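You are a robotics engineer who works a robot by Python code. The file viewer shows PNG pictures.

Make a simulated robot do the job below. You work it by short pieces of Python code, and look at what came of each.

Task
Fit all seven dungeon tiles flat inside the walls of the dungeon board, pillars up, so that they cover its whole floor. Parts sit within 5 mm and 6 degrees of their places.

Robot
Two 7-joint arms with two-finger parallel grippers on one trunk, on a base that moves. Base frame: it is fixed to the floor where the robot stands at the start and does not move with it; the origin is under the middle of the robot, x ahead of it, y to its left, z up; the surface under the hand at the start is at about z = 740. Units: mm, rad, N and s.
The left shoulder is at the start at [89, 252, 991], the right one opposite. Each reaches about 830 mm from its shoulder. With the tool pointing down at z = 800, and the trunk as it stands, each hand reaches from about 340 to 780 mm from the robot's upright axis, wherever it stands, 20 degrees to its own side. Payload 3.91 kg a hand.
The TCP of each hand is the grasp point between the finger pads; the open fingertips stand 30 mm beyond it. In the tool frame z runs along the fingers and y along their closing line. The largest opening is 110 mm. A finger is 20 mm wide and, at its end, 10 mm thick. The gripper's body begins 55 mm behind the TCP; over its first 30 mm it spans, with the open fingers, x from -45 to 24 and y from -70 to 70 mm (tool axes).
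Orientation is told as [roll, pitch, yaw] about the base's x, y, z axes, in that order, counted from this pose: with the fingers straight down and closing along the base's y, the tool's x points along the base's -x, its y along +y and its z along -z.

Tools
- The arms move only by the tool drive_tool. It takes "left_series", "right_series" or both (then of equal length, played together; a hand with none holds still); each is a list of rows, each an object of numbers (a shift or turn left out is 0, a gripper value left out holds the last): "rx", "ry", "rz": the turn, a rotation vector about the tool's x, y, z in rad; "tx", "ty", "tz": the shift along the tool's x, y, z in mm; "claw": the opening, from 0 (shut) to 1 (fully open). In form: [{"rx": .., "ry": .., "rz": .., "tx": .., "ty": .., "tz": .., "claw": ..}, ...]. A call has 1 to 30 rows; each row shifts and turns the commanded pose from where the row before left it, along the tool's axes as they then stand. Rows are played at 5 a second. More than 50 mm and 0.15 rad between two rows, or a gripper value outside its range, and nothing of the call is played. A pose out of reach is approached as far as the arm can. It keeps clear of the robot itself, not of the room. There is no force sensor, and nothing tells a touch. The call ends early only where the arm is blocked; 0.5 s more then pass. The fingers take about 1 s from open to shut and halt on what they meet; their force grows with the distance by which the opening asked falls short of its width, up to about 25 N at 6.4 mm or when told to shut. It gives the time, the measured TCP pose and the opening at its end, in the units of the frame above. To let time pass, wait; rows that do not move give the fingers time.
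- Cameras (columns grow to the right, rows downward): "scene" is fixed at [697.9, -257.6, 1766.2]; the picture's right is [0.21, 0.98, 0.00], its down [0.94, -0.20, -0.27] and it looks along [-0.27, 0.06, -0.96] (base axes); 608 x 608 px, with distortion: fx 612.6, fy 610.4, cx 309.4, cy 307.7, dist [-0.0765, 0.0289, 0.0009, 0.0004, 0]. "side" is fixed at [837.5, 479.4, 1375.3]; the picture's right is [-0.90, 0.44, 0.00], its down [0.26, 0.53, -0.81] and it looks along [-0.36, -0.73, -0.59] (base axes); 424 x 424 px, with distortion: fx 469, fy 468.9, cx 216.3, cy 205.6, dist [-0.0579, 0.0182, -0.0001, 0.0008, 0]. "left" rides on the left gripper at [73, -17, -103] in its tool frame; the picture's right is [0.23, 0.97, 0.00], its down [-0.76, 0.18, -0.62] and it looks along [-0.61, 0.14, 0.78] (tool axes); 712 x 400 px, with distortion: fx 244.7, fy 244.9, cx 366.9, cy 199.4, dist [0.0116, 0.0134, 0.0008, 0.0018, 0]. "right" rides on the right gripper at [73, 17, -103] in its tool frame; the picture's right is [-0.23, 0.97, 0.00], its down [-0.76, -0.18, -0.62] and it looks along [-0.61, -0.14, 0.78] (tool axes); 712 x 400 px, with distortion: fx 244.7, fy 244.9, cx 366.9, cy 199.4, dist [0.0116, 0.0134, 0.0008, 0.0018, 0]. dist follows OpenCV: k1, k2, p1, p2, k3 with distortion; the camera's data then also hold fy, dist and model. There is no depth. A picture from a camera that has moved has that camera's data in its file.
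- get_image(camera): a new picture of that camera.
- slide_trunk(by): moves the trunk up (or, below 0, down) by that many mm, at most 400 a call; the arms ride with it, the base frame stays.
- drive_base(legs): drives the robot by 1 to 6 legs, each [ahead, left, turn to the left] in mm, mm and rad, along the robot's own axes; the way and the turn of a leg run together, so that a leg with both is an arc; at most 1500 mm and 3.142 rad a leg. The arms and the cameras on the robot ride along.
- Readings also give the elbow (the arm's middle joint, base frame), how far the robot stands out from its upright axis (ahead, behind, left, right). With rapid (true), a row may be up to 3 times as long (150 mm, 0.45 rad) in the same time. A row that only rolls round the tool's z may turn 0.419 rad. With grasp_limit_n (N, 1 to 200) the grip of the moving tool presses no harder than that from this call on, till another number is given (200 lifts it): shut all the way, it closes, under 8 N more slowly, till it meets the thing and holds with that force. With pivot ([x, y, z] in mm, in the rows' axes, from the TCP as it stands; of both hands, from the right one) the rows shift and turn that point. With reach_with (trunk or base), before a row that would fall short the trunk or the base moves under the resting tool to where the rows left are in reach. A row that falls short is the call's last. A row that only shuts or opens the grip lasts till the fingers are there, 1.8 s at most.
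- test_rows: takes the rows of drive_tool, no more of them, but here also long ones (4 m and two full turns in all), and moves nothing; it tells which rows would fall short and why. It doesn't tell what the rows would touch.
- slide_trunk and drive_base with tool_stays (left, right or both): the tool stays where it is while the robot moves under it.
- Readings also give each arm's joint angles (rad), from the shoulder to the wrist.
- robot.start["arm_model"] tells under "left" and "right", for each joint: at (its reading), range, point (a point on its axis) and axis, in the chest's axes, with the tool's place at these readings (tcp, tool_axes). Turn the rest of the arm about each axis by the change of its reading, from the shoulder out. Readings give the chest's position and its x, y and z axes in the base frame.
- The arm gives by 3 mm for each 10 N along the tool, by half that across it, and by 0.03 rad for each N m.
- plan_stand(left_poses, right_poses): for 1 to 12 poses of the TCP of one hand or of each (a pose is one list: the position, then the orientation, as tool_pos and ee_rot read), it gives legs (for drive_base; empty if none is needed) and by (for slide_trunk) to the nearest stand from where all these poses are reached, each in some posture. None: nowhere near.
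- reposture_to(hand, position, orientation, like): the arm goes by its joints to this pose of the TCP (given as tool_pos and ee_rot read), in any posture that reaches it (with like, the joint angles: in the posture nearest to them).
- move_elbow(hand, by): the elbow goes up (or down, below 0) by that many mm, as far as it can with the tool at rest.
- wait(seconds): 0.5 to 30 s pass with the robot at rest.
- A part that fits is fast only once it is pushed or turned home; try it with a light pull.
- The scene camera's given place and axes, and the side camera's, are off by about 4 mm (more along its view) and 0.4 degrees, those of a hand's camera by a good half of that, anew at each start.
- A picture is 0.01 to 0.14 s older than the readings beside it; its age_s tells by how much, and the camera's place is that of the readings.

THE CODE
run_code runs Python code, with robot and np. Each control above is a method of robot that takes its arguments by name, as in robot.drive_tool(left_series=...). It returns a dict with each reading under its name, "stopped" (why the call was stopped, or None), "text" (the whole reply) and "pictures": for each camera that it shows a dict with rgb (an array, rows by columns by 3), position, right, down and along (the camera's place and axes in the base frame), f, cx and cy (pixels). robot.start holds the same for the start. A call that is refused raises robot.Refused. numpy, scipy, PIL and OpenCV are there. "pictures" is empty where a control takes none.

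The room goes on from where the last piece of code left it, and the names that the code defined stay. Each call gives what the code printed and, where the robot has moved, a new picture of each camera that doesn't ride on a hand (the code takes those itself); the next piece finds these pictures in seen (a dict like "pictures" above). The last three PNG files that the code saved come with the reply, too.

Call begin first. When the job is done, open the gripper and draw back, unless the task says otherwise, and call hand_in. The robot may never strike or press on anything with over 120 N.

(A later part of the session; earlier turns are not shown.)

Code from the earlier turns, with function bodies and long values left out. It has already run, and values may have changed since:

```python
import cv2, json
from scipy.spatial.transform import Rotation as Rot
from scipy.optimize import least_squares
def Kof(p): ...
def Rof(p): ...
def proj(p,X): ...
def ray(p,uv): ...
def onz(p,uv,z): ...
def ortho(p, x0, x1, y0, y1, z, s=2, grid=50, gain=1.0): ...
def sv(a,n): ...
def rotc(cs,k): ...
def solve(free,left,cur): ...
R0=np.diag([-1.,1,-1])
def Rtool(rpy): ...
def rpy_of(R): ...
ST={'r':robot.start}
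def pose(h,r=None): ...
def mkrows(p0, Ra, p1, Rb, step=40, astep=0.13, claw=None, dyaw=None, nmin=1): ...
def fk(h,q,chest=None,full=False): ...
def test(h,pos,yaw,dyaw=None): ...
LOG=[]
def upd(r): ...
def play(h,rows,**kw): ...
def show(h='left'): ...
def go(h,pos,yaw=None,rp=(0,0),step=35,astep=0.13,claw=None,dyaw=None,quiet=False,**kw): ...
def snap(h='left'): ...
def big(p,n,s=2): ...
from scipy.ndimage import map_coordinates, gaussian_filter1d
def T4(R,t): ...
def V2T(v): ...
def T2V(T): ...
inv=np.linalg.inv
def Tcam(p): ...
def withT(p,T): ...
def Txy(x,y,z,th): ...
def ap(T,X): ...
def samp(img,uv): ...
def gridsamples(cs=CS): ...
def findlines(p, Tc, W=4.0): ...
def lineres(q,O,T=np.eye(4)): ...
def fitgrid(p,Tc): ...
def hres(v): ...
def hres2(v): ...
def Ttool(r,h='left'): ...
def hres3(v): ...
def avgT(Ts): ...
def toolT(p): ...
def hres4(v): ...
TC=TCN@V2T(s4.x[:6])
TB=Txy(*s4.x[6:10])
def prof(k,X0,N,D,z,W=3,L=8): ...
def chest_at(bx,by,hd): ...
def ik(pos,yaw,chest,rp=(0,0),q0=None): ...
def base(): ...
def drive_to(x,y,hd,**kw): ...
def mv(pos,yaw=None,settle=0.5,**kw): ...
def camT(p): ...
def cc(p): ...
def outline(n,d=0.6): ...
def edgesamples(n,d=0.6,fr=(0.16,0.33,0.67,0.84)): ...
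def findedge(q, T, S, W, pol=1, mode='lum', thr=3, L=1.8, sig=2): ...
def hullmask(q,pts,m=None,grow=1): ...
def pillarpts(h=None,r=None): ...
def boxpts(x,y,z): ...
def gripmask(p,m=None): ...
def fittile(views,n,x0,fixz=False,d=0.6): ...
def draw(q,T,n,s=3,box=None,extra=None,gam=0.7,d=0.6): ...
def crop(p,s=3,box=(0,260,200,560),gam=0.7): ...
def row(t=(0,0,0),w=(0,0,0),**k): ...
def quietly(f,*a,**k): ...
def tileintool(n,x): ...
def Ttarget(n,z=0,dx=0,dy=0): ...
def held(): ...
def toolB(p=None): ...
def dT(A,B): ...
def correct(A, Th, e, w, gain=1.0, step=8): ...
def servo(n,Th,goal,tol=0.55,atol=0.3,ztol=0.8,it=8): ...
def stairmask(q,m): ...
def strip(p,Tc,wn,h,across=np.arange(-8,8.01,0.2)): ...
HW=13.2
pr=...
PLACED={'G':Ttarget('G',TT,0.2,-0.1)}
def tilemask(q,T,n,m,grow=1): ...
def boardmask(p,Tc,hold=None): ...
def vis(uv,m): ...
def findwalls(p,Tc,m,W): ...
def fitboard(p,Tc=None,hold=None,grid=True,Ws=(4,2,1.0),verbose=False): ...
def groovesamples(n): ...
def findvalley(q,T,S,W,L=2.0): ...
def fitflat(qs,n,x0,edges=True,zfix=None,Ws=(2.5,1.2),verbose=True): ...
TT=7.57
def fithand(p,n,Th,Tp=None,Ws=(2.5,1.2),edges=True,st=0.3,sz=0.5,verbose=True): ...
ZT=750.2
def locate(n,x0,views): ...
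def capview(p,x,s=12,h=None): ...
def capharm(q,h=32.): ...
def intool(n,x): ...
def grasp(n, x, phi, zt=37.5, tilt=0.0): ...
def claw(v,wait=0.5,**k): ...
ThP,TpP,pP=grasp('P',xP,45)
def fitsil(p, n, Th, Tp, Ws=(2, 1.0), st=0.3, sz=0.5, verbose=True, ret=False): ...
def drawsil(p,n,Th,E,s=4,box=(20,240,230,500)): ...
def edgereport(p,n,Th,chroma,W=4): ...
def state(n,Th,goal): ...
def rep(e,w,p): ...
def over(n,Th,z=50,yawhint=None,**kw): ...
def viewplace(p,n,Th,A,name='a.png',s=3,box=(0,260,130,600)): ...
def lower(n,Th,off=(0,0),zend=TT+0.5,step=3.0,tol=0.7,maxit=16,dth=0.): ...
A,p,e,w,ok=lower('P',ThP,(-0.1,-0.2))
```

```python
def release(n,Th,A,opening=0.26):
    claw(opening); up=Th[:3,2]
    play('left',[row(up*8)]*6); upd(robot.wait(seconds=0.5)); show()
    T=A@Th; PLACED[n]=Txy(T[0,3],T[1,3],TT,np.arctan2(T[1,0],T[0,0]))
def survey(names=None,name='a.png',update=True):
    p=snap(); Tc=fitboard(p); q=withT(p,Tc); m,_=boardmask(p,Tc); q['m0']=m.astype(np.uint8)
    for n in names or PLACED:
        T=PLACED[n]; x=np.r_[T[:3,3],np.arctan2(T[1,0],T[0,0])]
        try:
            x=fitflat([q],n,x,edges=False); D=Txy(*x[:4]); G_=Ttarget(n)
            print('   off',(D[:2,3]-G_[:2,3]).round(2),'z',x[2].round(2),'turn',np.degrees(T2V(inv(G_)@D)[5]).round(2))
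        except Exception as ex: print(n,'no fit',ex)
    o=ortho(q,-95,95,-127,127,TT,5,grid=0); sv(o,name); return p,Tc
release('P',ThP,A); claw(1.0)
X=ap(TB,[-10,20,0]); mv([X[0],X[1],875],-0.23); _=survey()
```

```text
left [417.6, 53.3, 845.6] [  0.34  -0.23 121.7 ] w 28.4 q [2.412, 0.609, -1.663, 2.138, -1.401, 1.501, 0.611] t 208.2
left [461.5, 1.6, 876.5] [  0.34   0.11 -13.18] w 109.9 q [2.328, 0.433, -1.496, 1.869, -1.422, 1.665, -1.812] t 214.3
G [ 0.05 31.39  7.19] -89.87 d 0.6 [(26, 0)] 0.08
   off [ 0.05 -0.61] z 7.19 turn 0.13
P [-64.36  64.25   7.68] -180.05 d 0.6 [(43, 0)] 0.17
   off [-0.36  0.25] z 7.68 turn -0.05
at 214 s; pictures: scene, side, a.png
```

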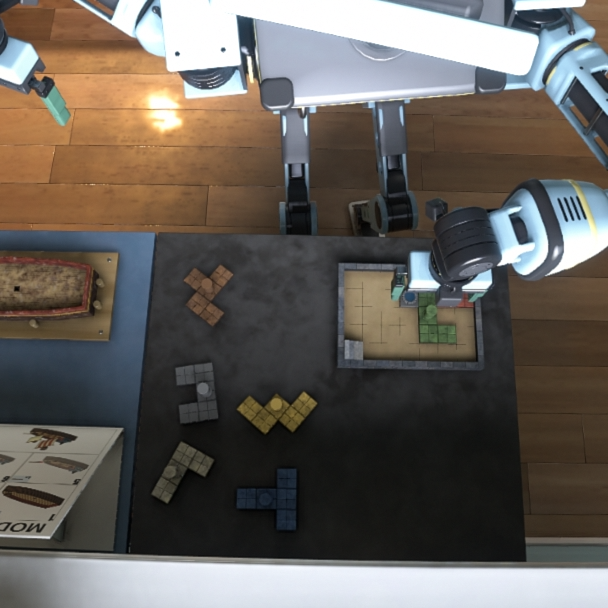

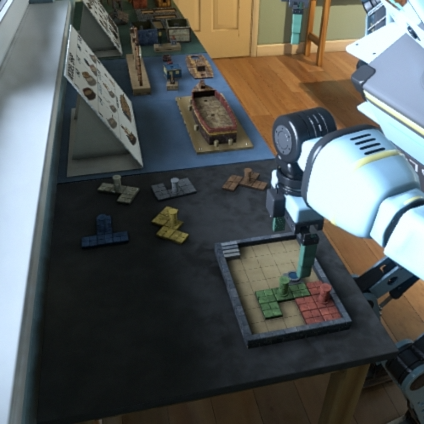

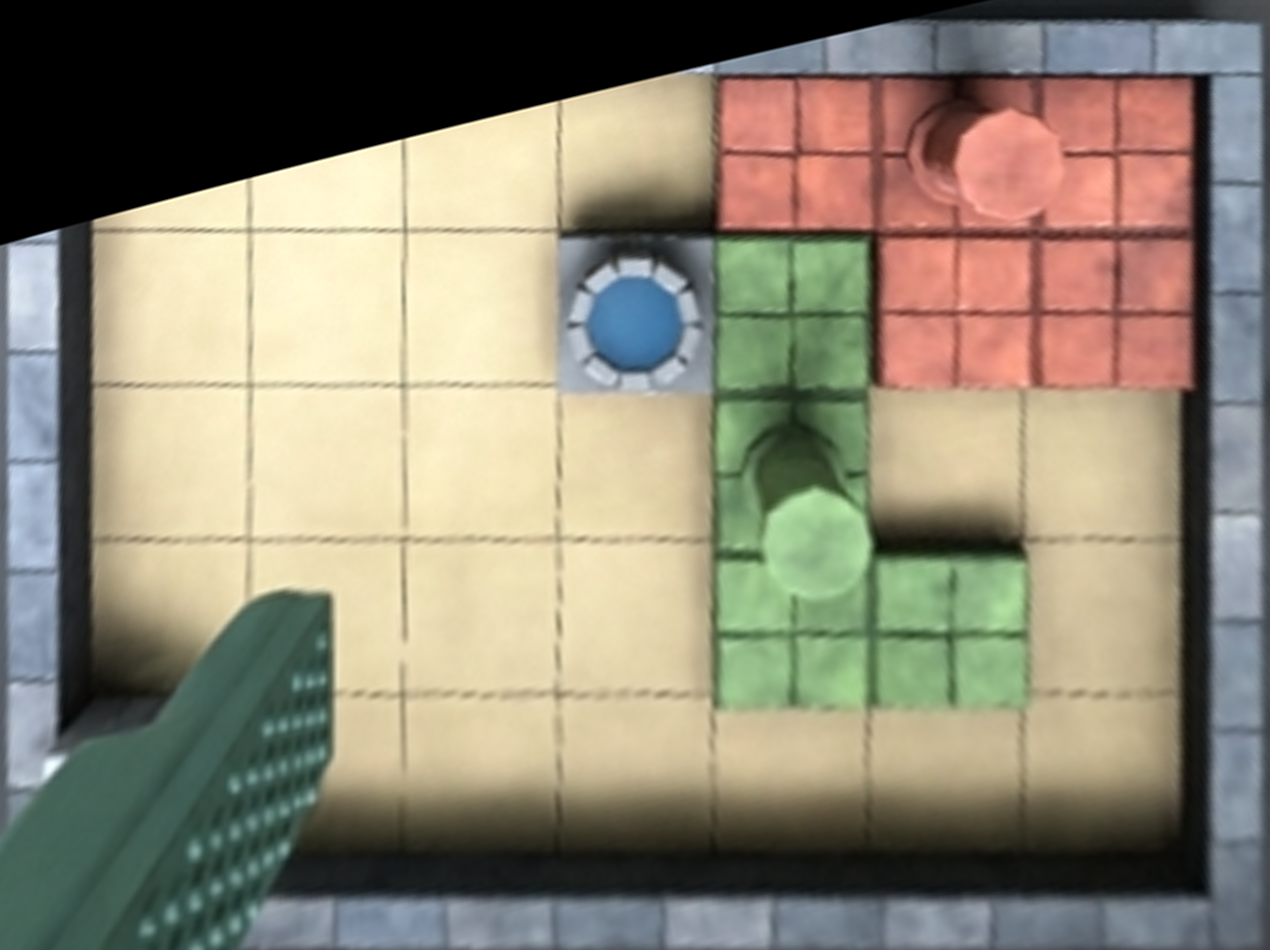

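```python
print('chair feet',onz(pr,[(335,175),(326,187)],0).round(0),'table legs',onz(pr,[(441,37),(462,15)],0).round(0))
mv([450,30,940],0.1)
drive_to(-50,-260,-0.35)
mv([500,-390,860],0.22); p=snap()
xU=locate('U',[517,-395,ZT,np.radians(-2)],[p])
sv(draw(cc(p),Txy(*xU),'U',box=(0,230,200,560)),'a.png')
pr2=snap('right'); sv(pr2['rgb'],'b.png'); print(ST['r']['right_tool_pos'],ST['r']['right_elbow'])
```

```text
Traceback (most recent call last):
  File "code49", line 2, in <module>
    print('chair feet',onz(pr,[(335,175),(326,187)],0).round(0),'table legs',onz(pr,[(441,37),(462,15)],0).round(0))
                       ~~~^^^^^^^^^^^^^^^^^^^^^^^^^^^^
  File "code2", line 25, in onz
    d=ray(p,uv); t=(z-p['position'][2])/d[:,2]
  File "code2", line 21, in ray
    n=cv2.undistortPointsIter(uv,Kof(p),np.array(p['dist'],float),None,None,(cv2.TERM_CRITERIA_COUNT|cv2.TERM_CRITERIA_EPS,50,1e-9)).reshape(-1,2)
                                 ~~~^^^
  File "code2", line 5, in Kof
    def Kof(p): return np.array([[p['f'],0,p['cx']],[0,p['fy'],p['cy']],[0,0,1.]])
                                  ~^^^^^
IndexError: only integers, slices (`:`), ellipsis (`...`), numpy.newaxis (`None`) and integer or boolean arrays are valid indices
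at 214 s; pictures: none, as the robot has not moved
```

```python
pR=[p_ for p_ in LOG if p_['cam']=='right'][0]
print('chair feet',onz(pR,[(335,175),(326,187)],0).round(0),'table legs',onz(pR,[(441,37),(462,15)],0).round(0))
pR2=snap('right'); big(pR2,'a.png'); print(ST['r']['right_tool_pos'],ST['r']['right_elbow'])
```

```text
chair feet [[   44. -1255.     0.]
 [   22. -1353.     0.]] table legs [[ 225. -484.    0.]
 [ 258. -398.    0.]]
[112.0, -530.4, 1050.8] [-157.0, -512.1, 1091.6]
at 214 s; pictures: a.png
```

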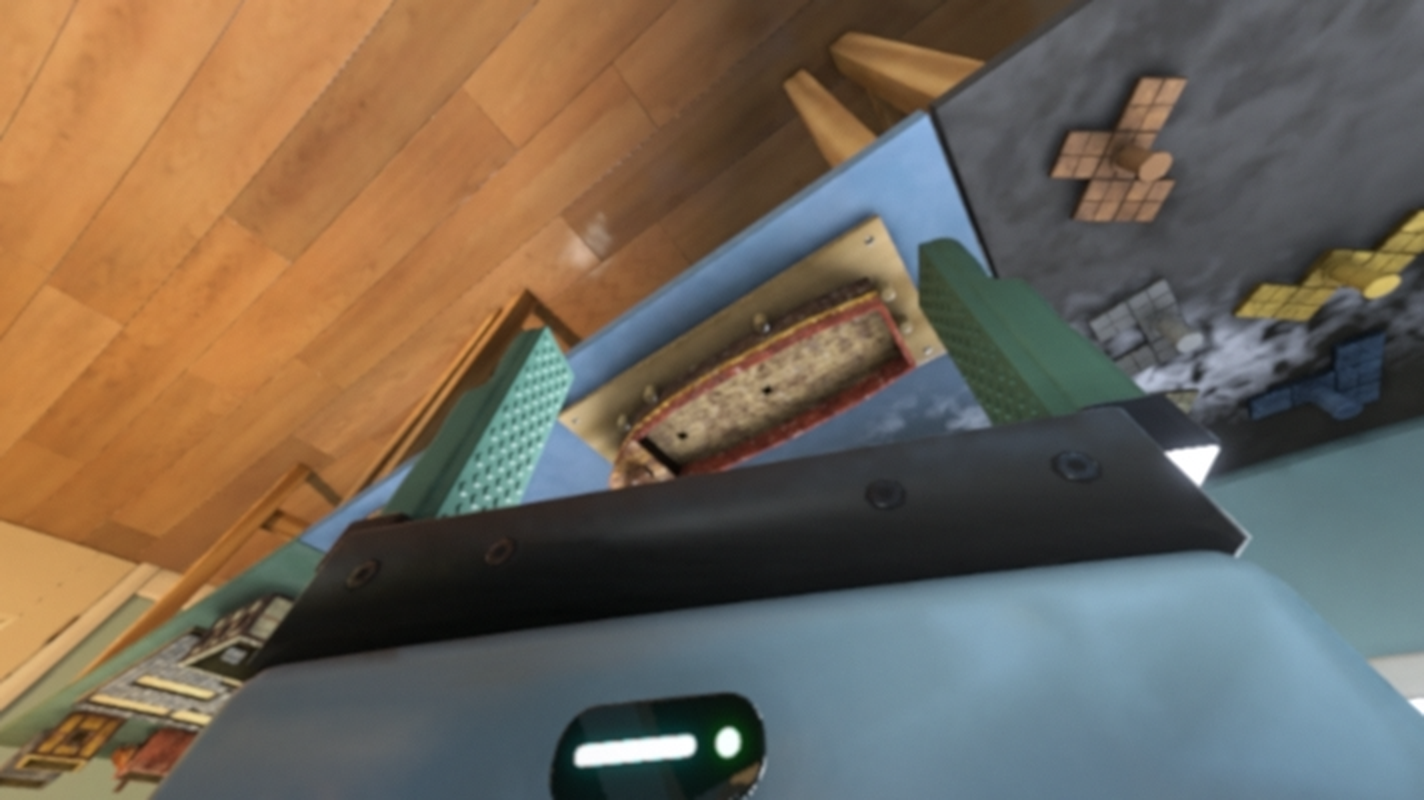

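```python
mv([450,30,940],0.1)
drive_to(-50,-260,-0.35)
mv([510,-390,850],0.22); p=snap()
xU=locate('U',[517,-395,ZT,np.radians(-2)],[p])
sv(draw(cc(p),Txy(*xU),'U',box=(0,230,200,560)),'a.png'); print(ST['r']['left_elbow'])
```

```text
left [450.8, 30.4, 939.8] [-0.23 -0.17  5.67] w 109.9 q [2.466, 0.513, -1.457, 1.909, -1.274, 1.716, -1.501] t 215.9
base [ -53.    -258.2     -0.346] [500.0, 321.0, 452.0, 588.0]
left [405.0, -324.6, 940.6] [-0.29 -0.23 -7.79] w 109.9 q [2.466, 0.513, -1.457, 1.909, -1.274, 1.716, -1.501] t 219.8
left [508.9, -389.5, 849.9] [ 0.    0.   12.38] w 109.9 q [2.304, 0.325, -1.58, 1.442, -1.477, 1.609, -1.464] t 221.8
U [  489.88 -1376.24   749.2 ] -14.18 d 0.6 [(0, 0)] 0.0
[445.6, -86.4, 1026.3]
at 222 s; pictures: scene, side, a.png
```

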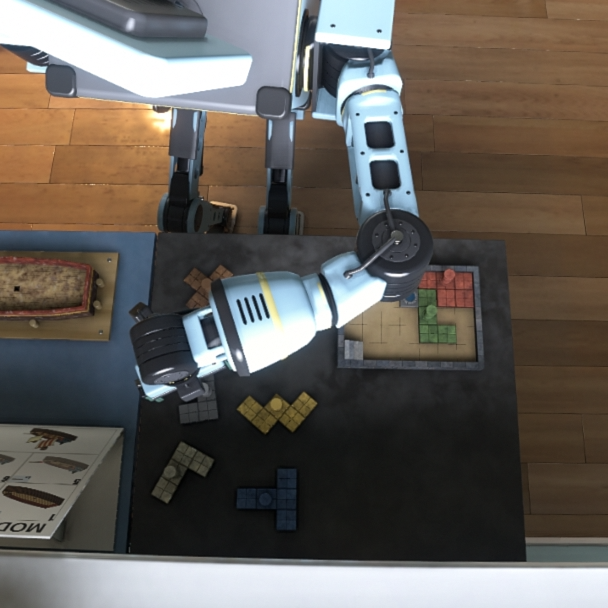

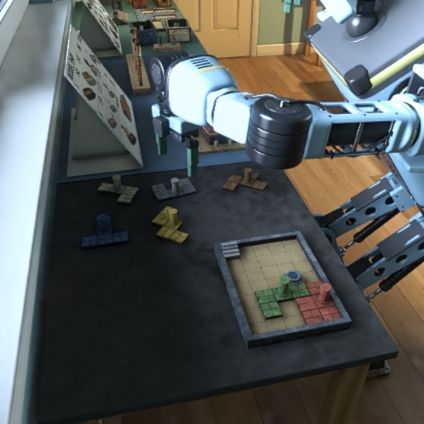

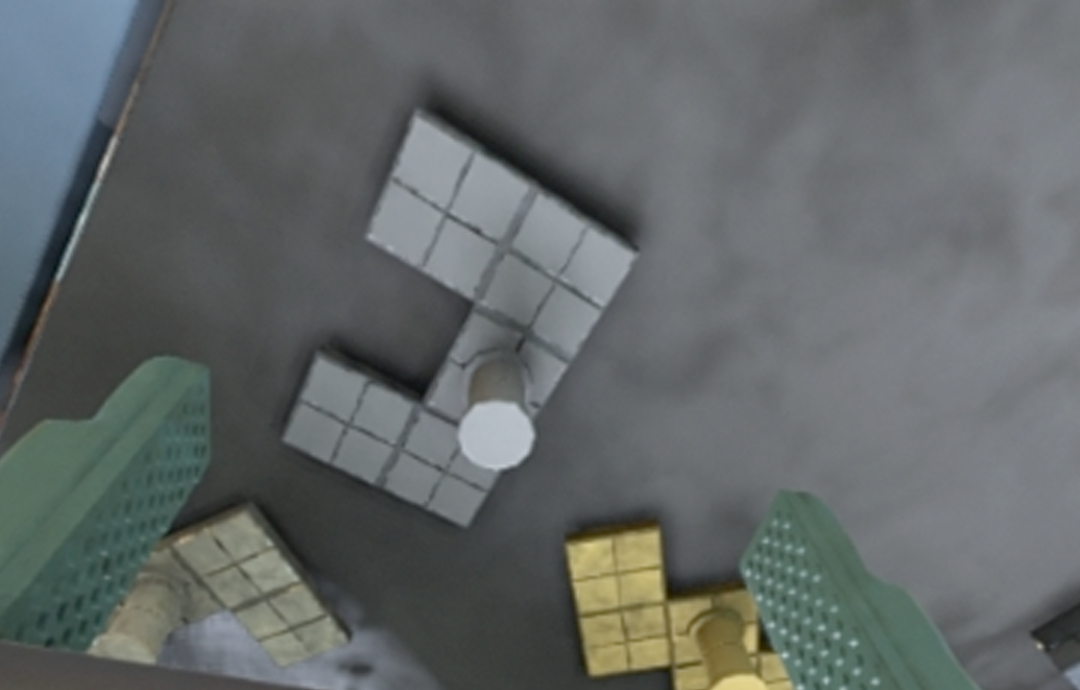

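```python
def coarse(p,n,x0,R=14,A=6):
    q=cc(p); g=cv2.GaussianBlur(p['rgb'].astype(np.float32).mean(2),(0,0),0.8); S=edgesamples(n,0.85); best=(-1e9,None)
    m=gripmask(p)>0
    dxy=np.array([(a,b,0) for a in np.arange(-R,R+.1,1) for b in np.arange(-R,R+.1,1)])
    for da in np.arange(-A,A+.1,1.5):
        T=Txy(x0[0],x0[1],ZT,x0[3]+np.radians(da))
        ui=proj(q,ap(T,S[:,:3]-S[:,6:9]*1.5)[None]+dxy[:,None]); uo=proj(q,ap(T,S[:,:3]+S[:,6:9]*1.5)[None]+dxy[:,None])
        f=lambda u:map_coordinates(g,[u[...,1],u[...,0]],order=1,mode='nearest')
        a,b=f(ui),f(uo); sc_=(np.clip((a-b)/(a+b),-0.1,0.25)*(vis(ui,m)&vis(uo,m))).sum(1); i=sc_.argmax()
        if sc_[i]>best[0]: best=(sc_[i],np.r_[T[:3,3]+dxy[i],x0[3]+np.radians(da)])
    return best[1]
def locate(n,x0,views,R=4,A=3):
    x=coarse(views[0],n,x0,R,A)
    x1=fitflat([cc(p) for p in views],n,x,Ws=(2.5,2,1.2))[:4]
    if np.linalg.norm(x1[:2]-x[:2])>3 or abs(x1[2]-ZT)>4: raise RuntimeError('bad fit %s'%x1)
    return x1
xU=locate('U',[519,-391,ZT,np.radians(-3)],[p],R=14,A=7.5)
sv(draw(cc(p),Txy(*xU),'U',box=(0,230,200,560)),'a.png'); capharm(withT(p,inv(Txy(*xU))@camT(p)))
```

```text
U [ 518.53 -385.27  750.82] -3.96 d 0.88 [(43, 89)] 0.18
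R 9.34 c [0.36 0.36] {8: (np.float64(0.044), 6), 9: (np.float64(0.044), 5), 10: (np.float64(0.049), -9), 11: (np.float64(0.038), 16), 12: (np.float64(0.11), 0), 14: (np.float64(0.02), -12), 16: (np.float64(0.015), -1)}
at 222 s; pictures: a.png
```

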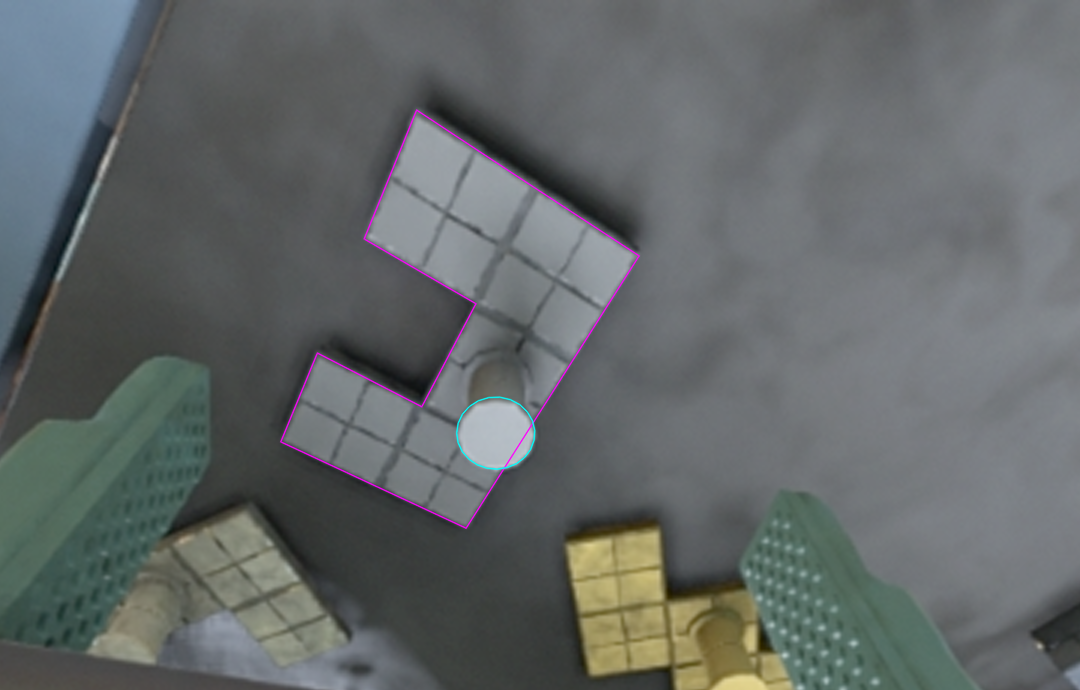

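```python
ThU,TpU,pU=grasp('U',xU,-15)
```

```text
off [-10.34   1.81  28.72] [ 0.07 -0.01  1.2 ]
 off [-0.83 -0.18  0.99] [ 0.18 -0.13  0.25]
 off [-0.88 -0.17 33.1 ] [ 0.18 -0.13  0.21]
 off [ 0.61 -0.34 -1.96] [-0.04  0.22  0.2 ]
 off [ 0.51 -0.14  0.57] [-0.19 -0.13 -0.13]
width 17.4
in hand [ 0.47  0.25 38.56] [ -0.1    0.02 -14.75] n 25 61 d 0.92 res 0.28
in hand [ 0.66  0.24 38.38] [ -0.65   0.53 -14.7 ] n 25 60 d 0.94 res 0.24
in hand [ 0.67  0.24 38.29] [ -0.64   0.51 -14.66] n 25 60 d 0.96 res 0.24
left [518.6, -385.4, 801.0] [-0.17  0.17 11.06] w 17.4 q [2.238, 0.335, -1.63, 1.428, -1.529, 1.525, -1.515] t 232.9
in hand [ 0.62  0.23 38.23] [ -0.2    0.28 -14.64] n 25 61 d 0.95 res 0.23
at 233 s; pictures: scene, side, a.png
```

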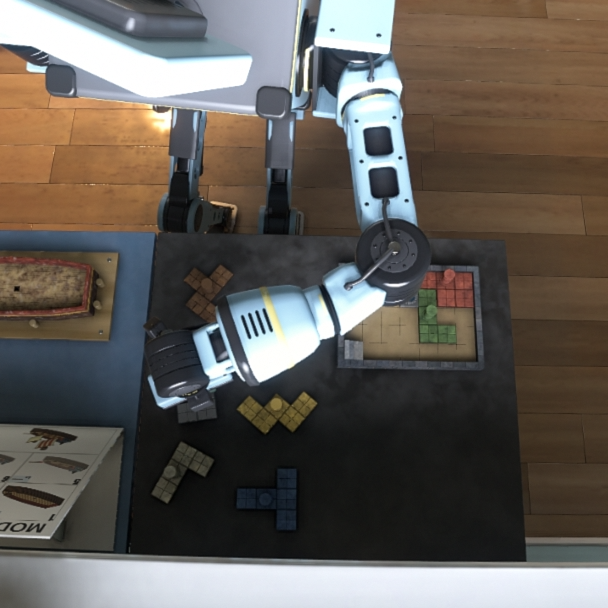

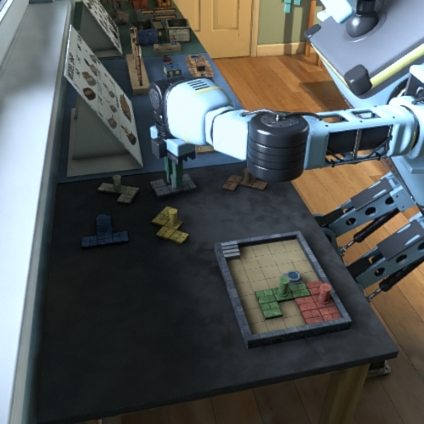

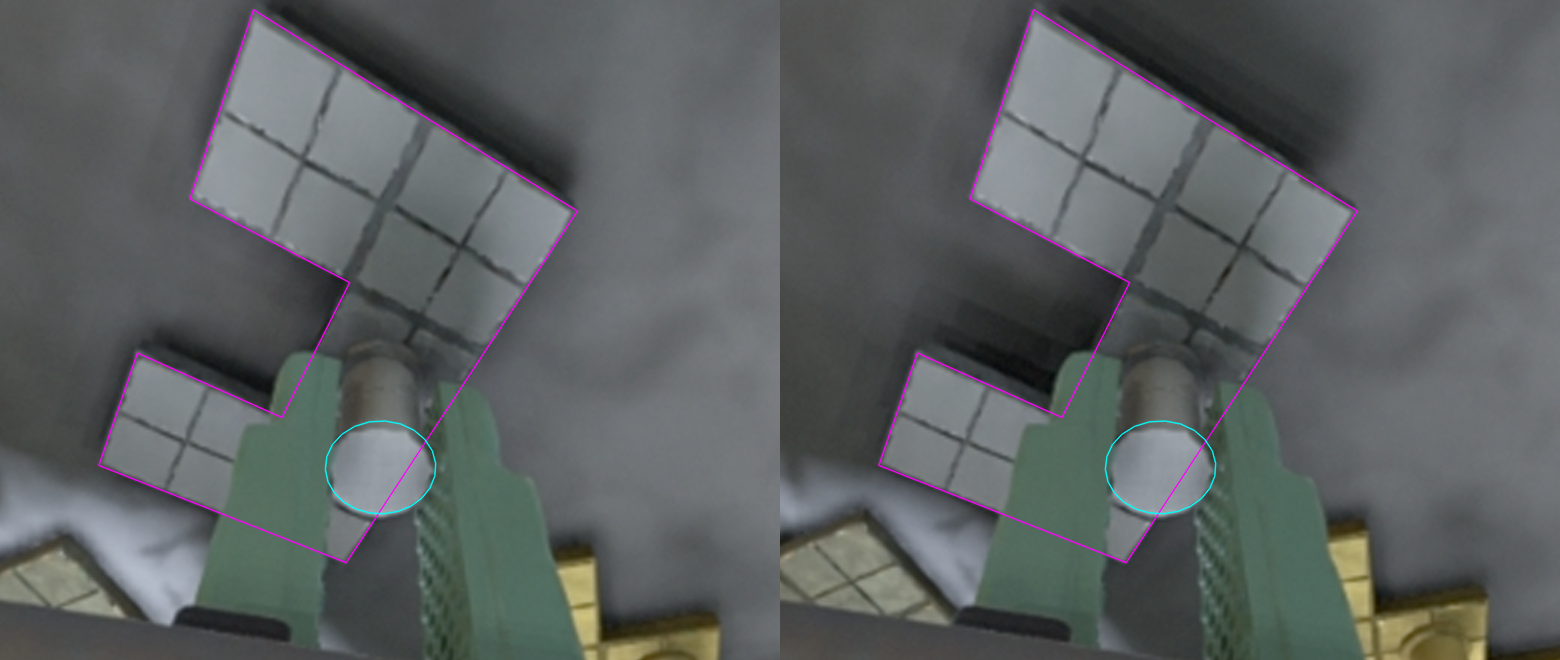

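```python
def fitchroma(p,n,Th,Tp,chroma,Ws=(1.8,1.0),thr=3,verbose=True):
    # outline by colour alone; sides that show more than a sliver are left out
    q=withT(p,TC); c=chroma(p['rgb'].astype(float)); q['rgb']=np.dstack([c]*3); gm=gripmask(p)
    S=edgesamples(n,d=0.75,fr=(0.1,0.2,0.3,0.4,0.5,0.6,0.7,0.8,0.9)); cam=ap(inv(Th),TC[:3,3]); sl=((cam-S[:,:3])*S[:,6:9]).sum(1)/cam[2]
    S[sl>0,2]=-5.5; S[sl<=0,2]=-0.3
    for W in Ws:
        q['mask']=hullmask(q,ap(Th,pillarpts()),gm.copy())>0
        E=findedge(q,Th,S,W,pol=1,thr=thr,L=1.2,sig=3)
        def f(v):
            T=Th@V2T(v); E2=E.copy(); E2[:,:3]-=E[:,10:13]*v[6]
            return np.r_[lineres(q,E2,T),(T[:2,2]-Tp[:2,2])*57.3/0.2*0.25,(T[2,3]-Tp[2,3])/0.3*0.25,v[6]/0.2*0.25]
        s=least_squares(f,np.zeros(7),loss='soft_l1',f_scale=0.25,x_scale=[1,1,1,.02,.02,.02,1]); Th=Th@V2T(s.x)
    if verbose: print('colour',Th[:3,3].round(2),np.degrees(Rot.from_matrix(R0@Th[:3,:3]).as_euler('xyz')).round(2),'n',len(E),'d',round(0.75+s.x[6],2),'res',np.median(abs(s.fun)).round(2))
    return Th,E
pos=pose('left')[0]; mv([pos[0],pos[1],852],step=10); held()
X=ap(TB,[5,-45,0]); mv([X[0],X[1],852],0.03,step=18); held(); p=snap()
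fithand(p,'U',ThU,TpU,edges=False)
chU=lambda c:(c[...,2]-c[...,0])/(c.mean(2)+20)*150
Tc_,E=fitchroma(p,'U',ThU,ThU,chU); sv(drawsil(p,'U',Tc_,E,box=(0,240,230,500)),'a.png'); edgereport(p,'U',ThU,chU)
```

```text
left [520.1, -386.1, 853.0] [-0.17  0.17 11.06] w 17.4 q [2.309, 0.33, -1.581, 1.408, -1.473, 1.609, -1.525] t 235.1
left [457.7, -66.3, 852.3] [ 0.23 -0.29  1.95] w 17.4 q [2.304, 1.328, -1.536, 2.196, -1.475, 1.67, -1.892] t 239.8
in hand [ 0.53  0.15 38.05] [  0.12  -0.01 -14.78] n 25 0 d 0.83 res 0.21
colour [ 0.73 -0.1  36.73] [  0.33  -2.07 -14.97] n 61 d 0.83 res 0.18
[-16. -32.] [1. 0.] slope -0.34 off -0.51 0.06 7
[-48. -32.] [-1.  0.] slope 0.12 off 0.29 0.06 7
[-32. -48.] [ 0. -1.] slope -0.1 off -0.19 0.04 7
[  0. -16.] [ 0. -1.] slope 0.13 off 0.19 0.0 1
[ 48. -32.] [1. 0.] slope -0.79 off 1.7 0.1 4
[ 16. -32.] [-1.  0.] slope 0.57 off 4.14 0.68 3
[ 32. -48.] [ 0. -1.] slope -0.1 off 0.81 0.09 7
[-48.  -0.] [-1.  0.] slope 0.12 off 0.12 0.07 7
[-32.  16.] [0. 1.] slope -0.35 off -0.58 0.37 7
at 240 s; pictures: scene, side, a.png
```

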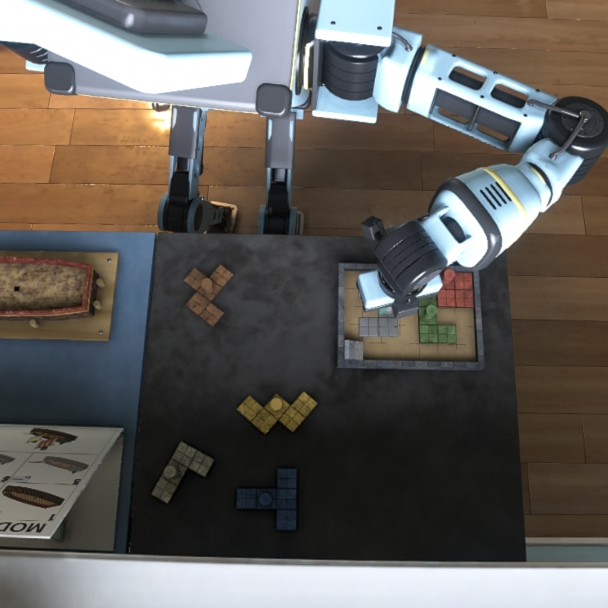

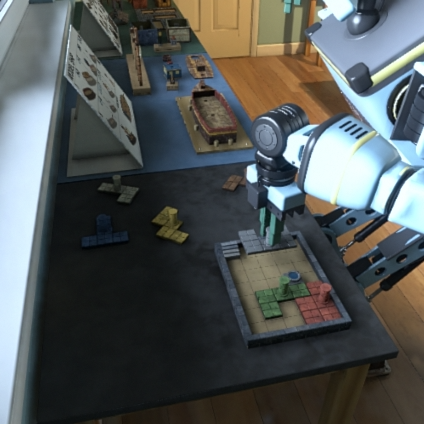

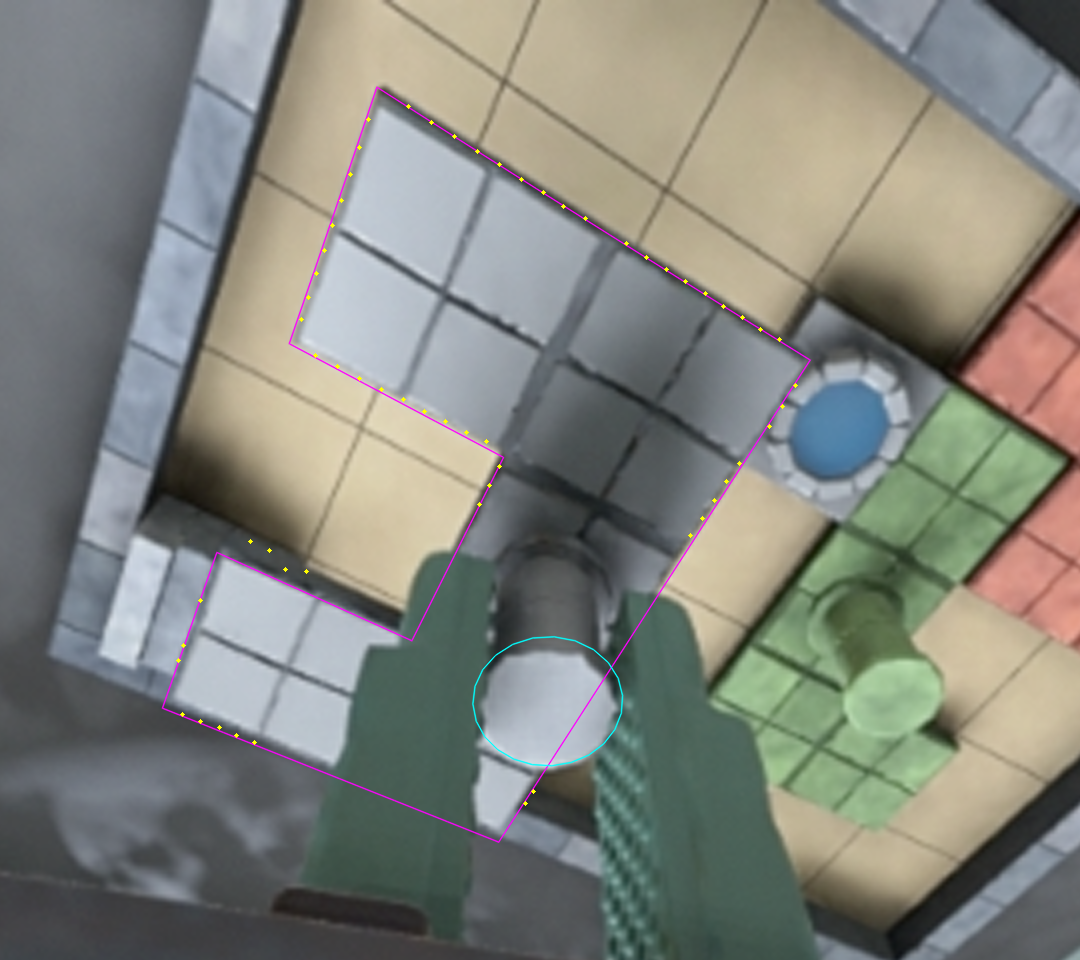

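```python
ThU=T4(R0@Rot.from_euler('xyz',[0,0.05,-14.8],degrees=True).as_matrix(),[0.55,0.1,38.1])
over('U',ThU,56); held()
A,p,e,w,ok=servo('U',ThU,Ttarget('U',24,-0.15,-0.3),tol=0.55,ztol=1.5)
viewplace(p,'U',ThU,A,'a.png')
if ok:
    A,p,e,w,ok=lower('U',ThU,(-0.15,-0.3)); print(ok); fithand(p,'U',ThU,ThU,edges=False); viewplace(p,'U',ThU,A,'b.png')
```

```text
left [520.9, 66.2, 848.1] [ 0.11 -0.17  1.2 ] w 17.4 q [2.234, 1.517, -1.482, 1.892, -1.532, 1.688, -2.402] t 242.6
e [ 1.31  1.87 34.02] w [-0.06 -0.05 -0.3 ] width 17.4 (21, 6, 28, 0.42)
e [ 1.45 -1.31 -1.59] w [-0.1   0.01 -0.35] width 17.4 (19, 6, 31, 0.55)
e [ 0.39 -0.3  -0.67] w [-0.06 -0.09 -0.32] width 17.4 (19, 6, 32, 0.52)
e [ 0.35 -0.26 -0.9 ] w [-0.05 -0.05  0.19] width 17.4 (19, 6, 32, 0.46)
e [ 0.35 -0.26 23.1 ] w [-0.04 -0.05  0.19] width 17.4 (19, 6, 32, 0.44)
e [ 0.48 -0.33 18.68] w [-0.06 -0.03  0.15] width 17.4 (19, 6, 34, 0.54)
e [ 0.09 -1.03 16.71] w [-0.04 -0.04  0.18] width 17.4 (19, 8, 34, 0.59)
e [ 0.13 -0.03 16.43] w [-0.05  0.02  0.16] width 17.4 (19, 8, 34, 0.64)
e [ 0.09 -0.01 14.16] w [-0.05 -0.03  0.17] width 17.4 (19, 8, 34, 0.6)
e [-0.88 -0.02 10.83] w [-0.07  0.04  0.14] width 17.4 (19, 9, 34, 0.61)
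e [ 0.17  0.01 11.78] w [-0.05  0.    0.16] width 17.4 (19, 9, 34, 0.64)
resisted? lag 2.1
False
in hand [ 0.82  0.44 38.13] [ -0.15   0.15 -14.33] n 25 0 d 0.83 res 0.2
at 252 s; pictures: scene, side, a.png, b.png
```

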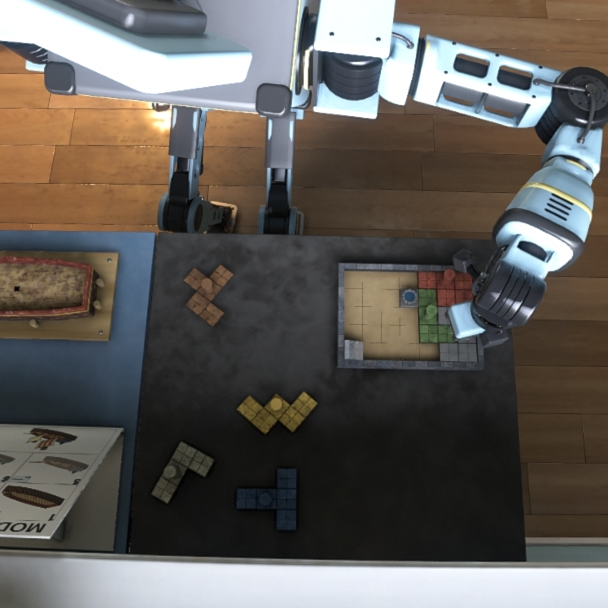

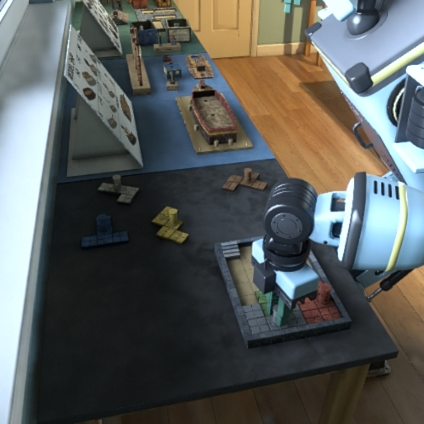

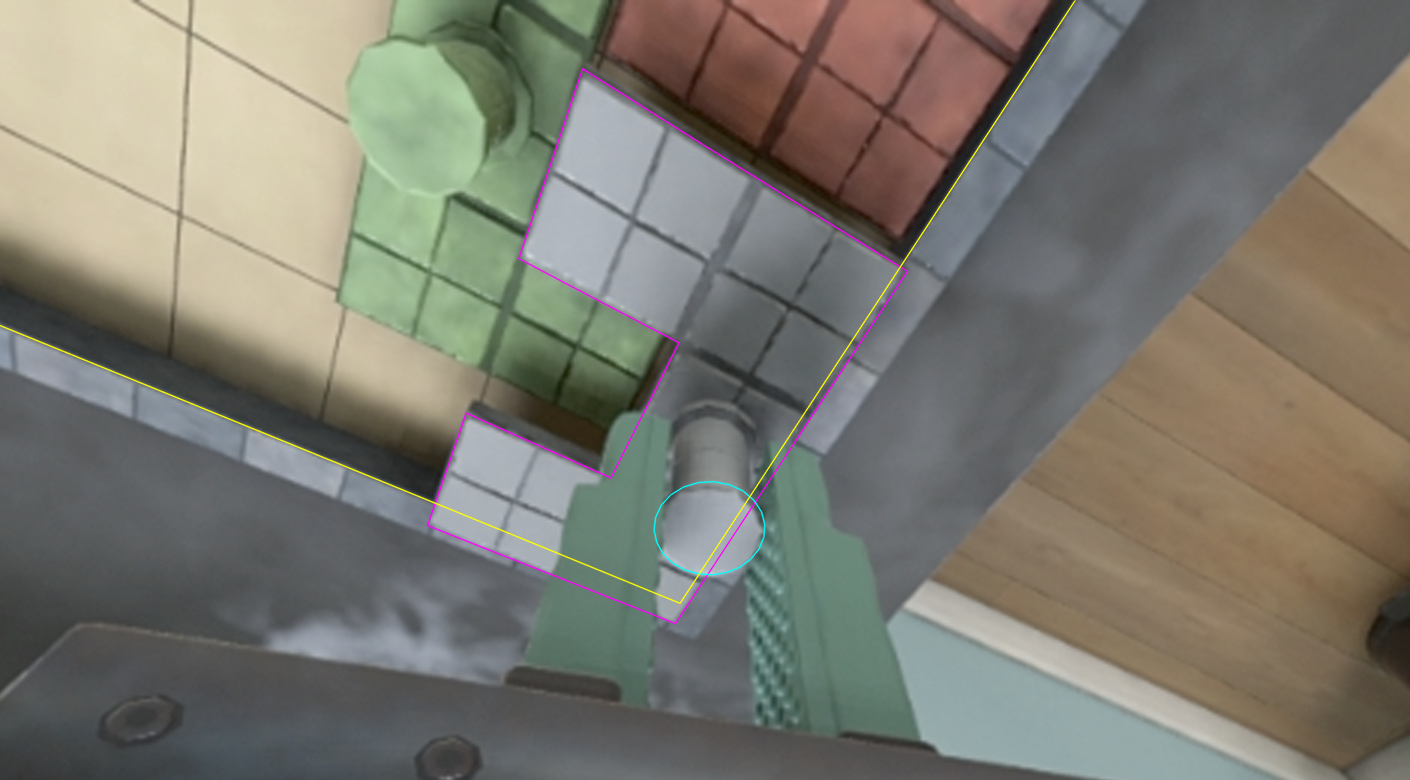

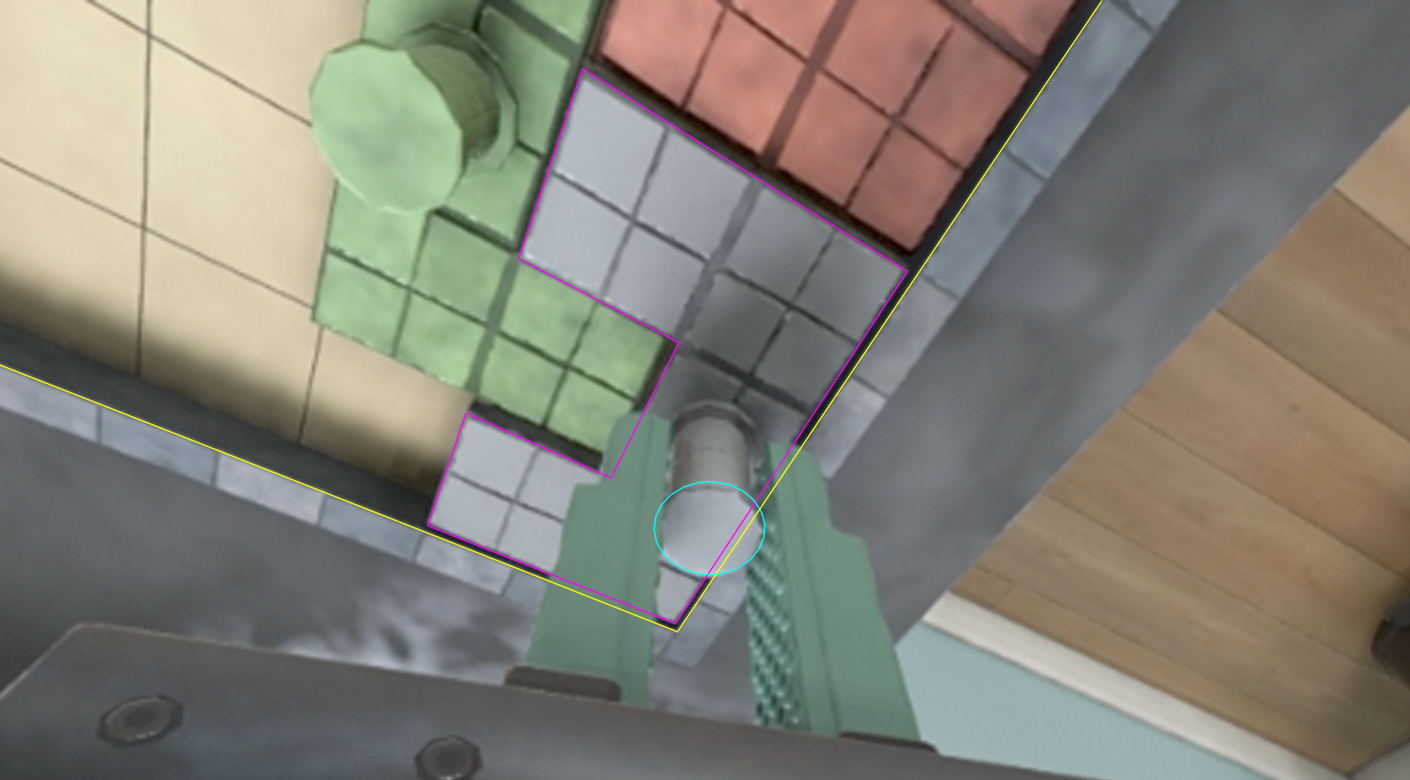

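```python
A,p,e,w,ok=lower('U',ThU,(0,0.2),tol=0.9); print(ok); viewplace(p,'U',ThU,A,'b.png')
if e[2]<9.0:
    release('U',ThU,A); claw(1.0)
    X=ap(TB,[-20,30,0]); mv([X[0],X[1],875],0.0); _=survey()
```

```text
e [ 0.02 -0.5  11.79] w [-0.05  0.    0.16] width 17.4 (19, 9, 34, 0.58)
e [-0.06 -0.5   7.93] w [-0.13  0.05  0.19] width 17.4 (19, 9, 35, 0.55)
True
left [518.8, 65.4, 846.2] [ 0.11 -0.06  1.6 ] w 29.0 q [2.187, 1.52, -1.436, 1.895, -1.532, 1.686, -2.391] t 256.7
left [452.3, 11.9, 875.0] [ 0.   -0.34  0.17] w 110.0 q [2.211, 1.543, -1.353, 2.183, -1.44, 1.758, -2.143] t 259.9
G [-0.21 31.2   7.87] -89.98 d 0.6 [(25, 0)] 0.07
   off [-0.21 -0.8 ] z 7.87 turn 0.02
P [-64.36  64.17   7.97] -180.06 d 0.6 [(43, 0)] 0.14
   off [-0.36  0.17] z 7.97 turn -0.06
U [32.02 95.71  7.96] 0.06 d 0.6 [(39, 0)] 0.13
   off [ 0.02 -0.29] z 7.96 turn 0.06
at 260 s; pictures: scene, side, b.png, a.png
```

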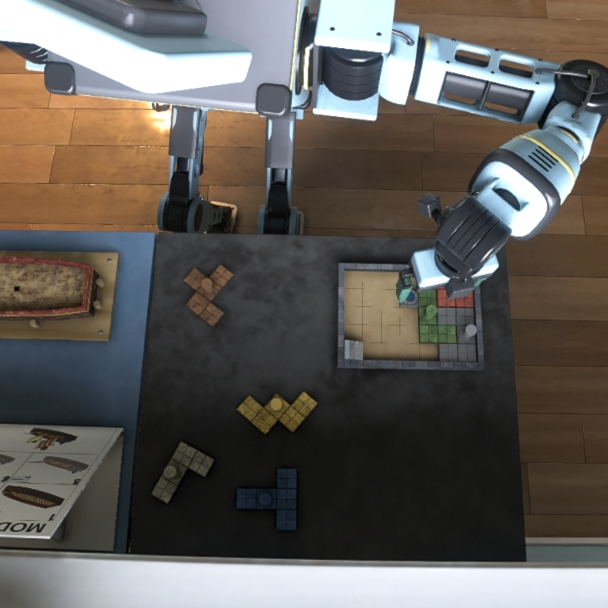

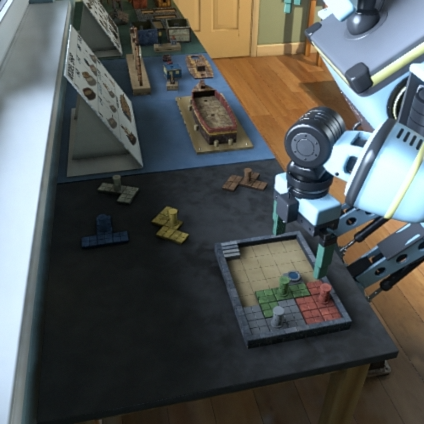

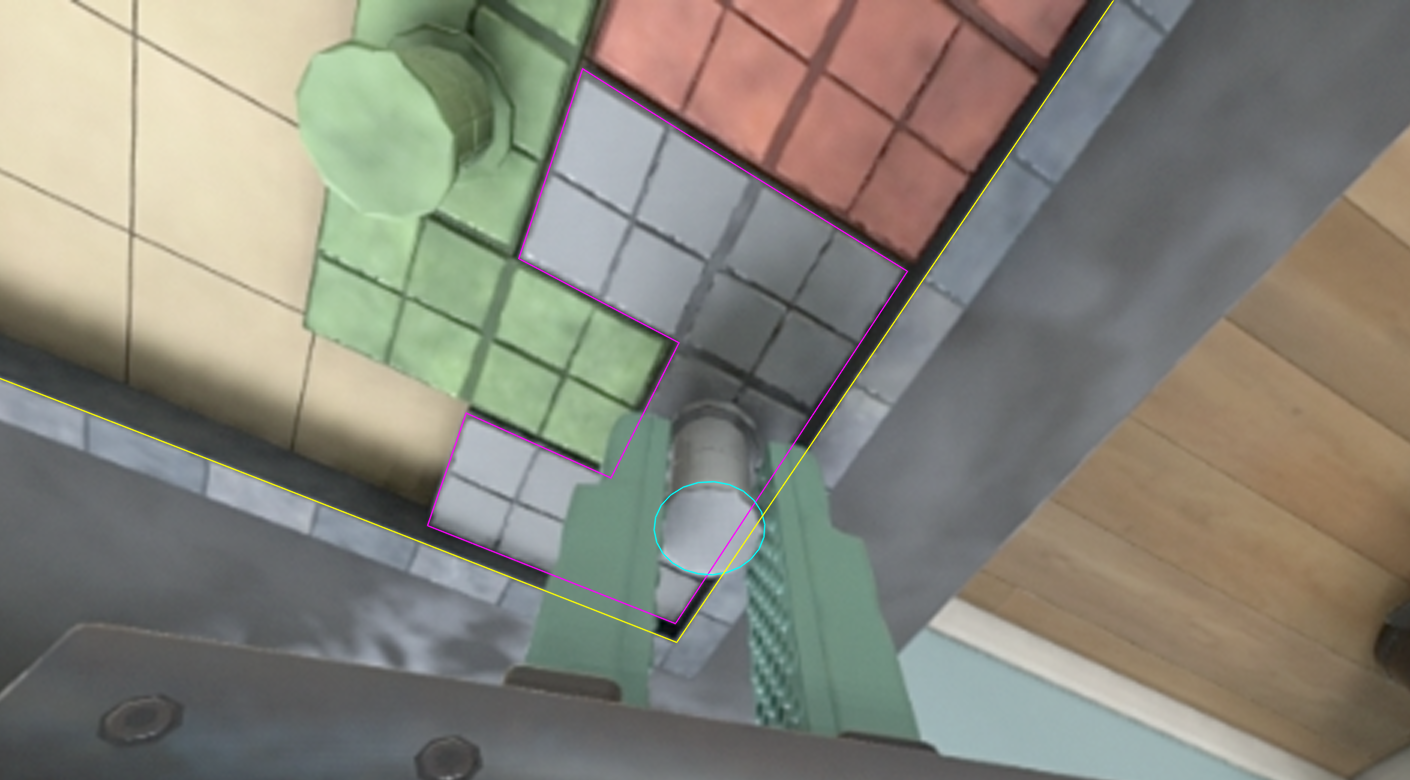

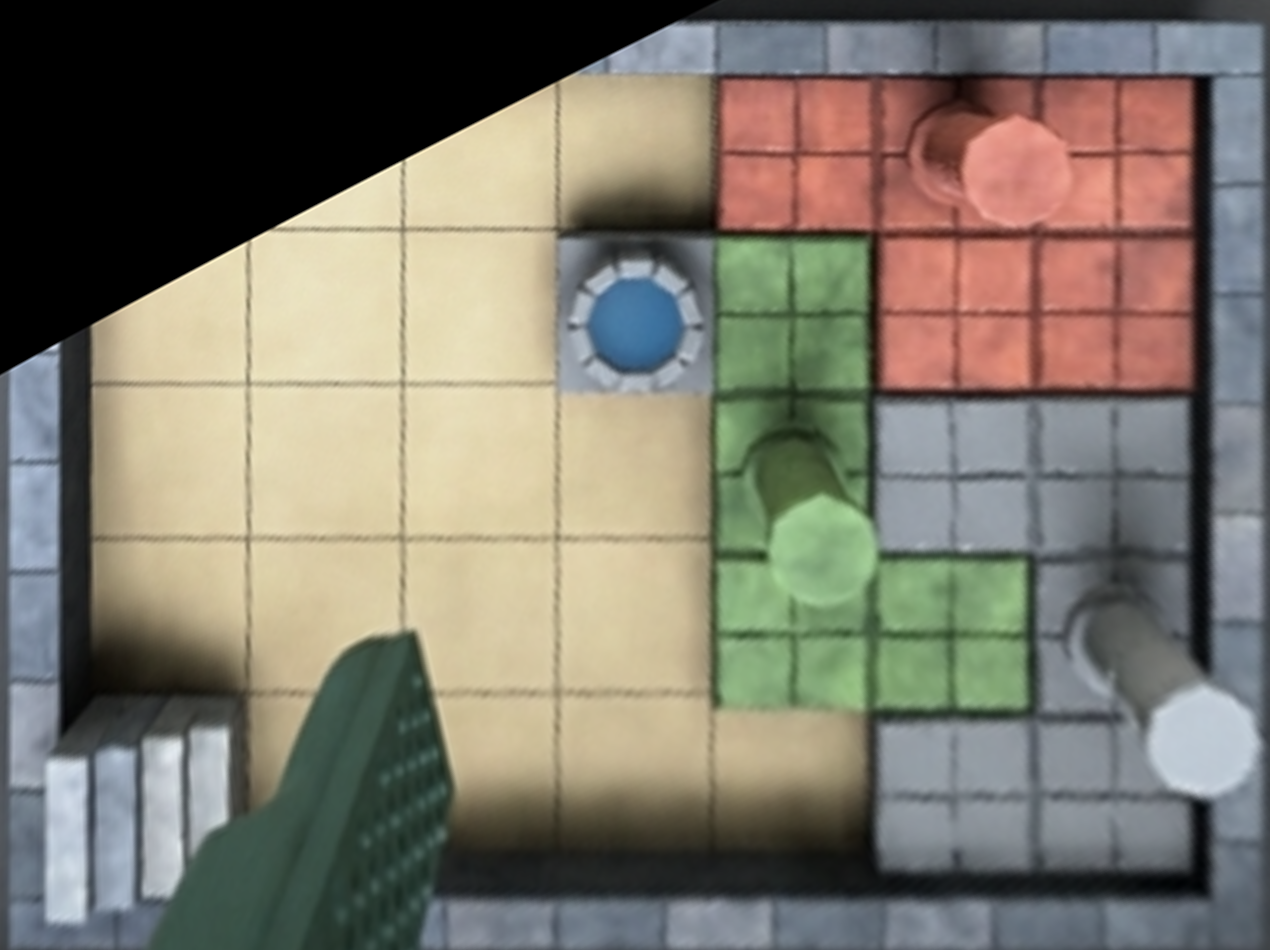

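```python
PLACED['G']=Ttarget('G',TT,-0.1,-0.7); PLACED['P']=Ttarget('P',TT,-0.4,0.2); PLACED['U']=Ttarget('U',TT,0,-0.3)
mv([570,-275,860],1.9); p=snap()
xW=locate('W',[573,-274,ZT,np.radians(-55)],[p],R=14,A=7.5)
sv(draw(cc(p),Txy(*xW),'W',box=(0,230,200,560)),'a.png'); capharm(withT(p,inv(Txy(*xW))@camT(p)))
```

```text
left [570.4, -274.7, 861.8] [  0.23  -0.06 108.75] w 110.0 q [2.218, 0.597, -1.435, 1.491, -1.564, 1.721, -0.002] t 263.9
W [ 567.59 -273.88  750.56] -53.08 d 0.88 [(45, 88)] 0.16
R 9.39 c [-0.49  0.05] {8: (np.float64(0.027), 20), 9: (np.float64(0.029), 17), 10: (np.float64(0.033), 6), 11: (np.float64(0.06), 12), 12: (np.float64(0.134), -1), 14: (np.float64(0.016), -12), 16: (np.float64(0.027), -4)}
at 264 s; pictures: scene, side, a.png
```

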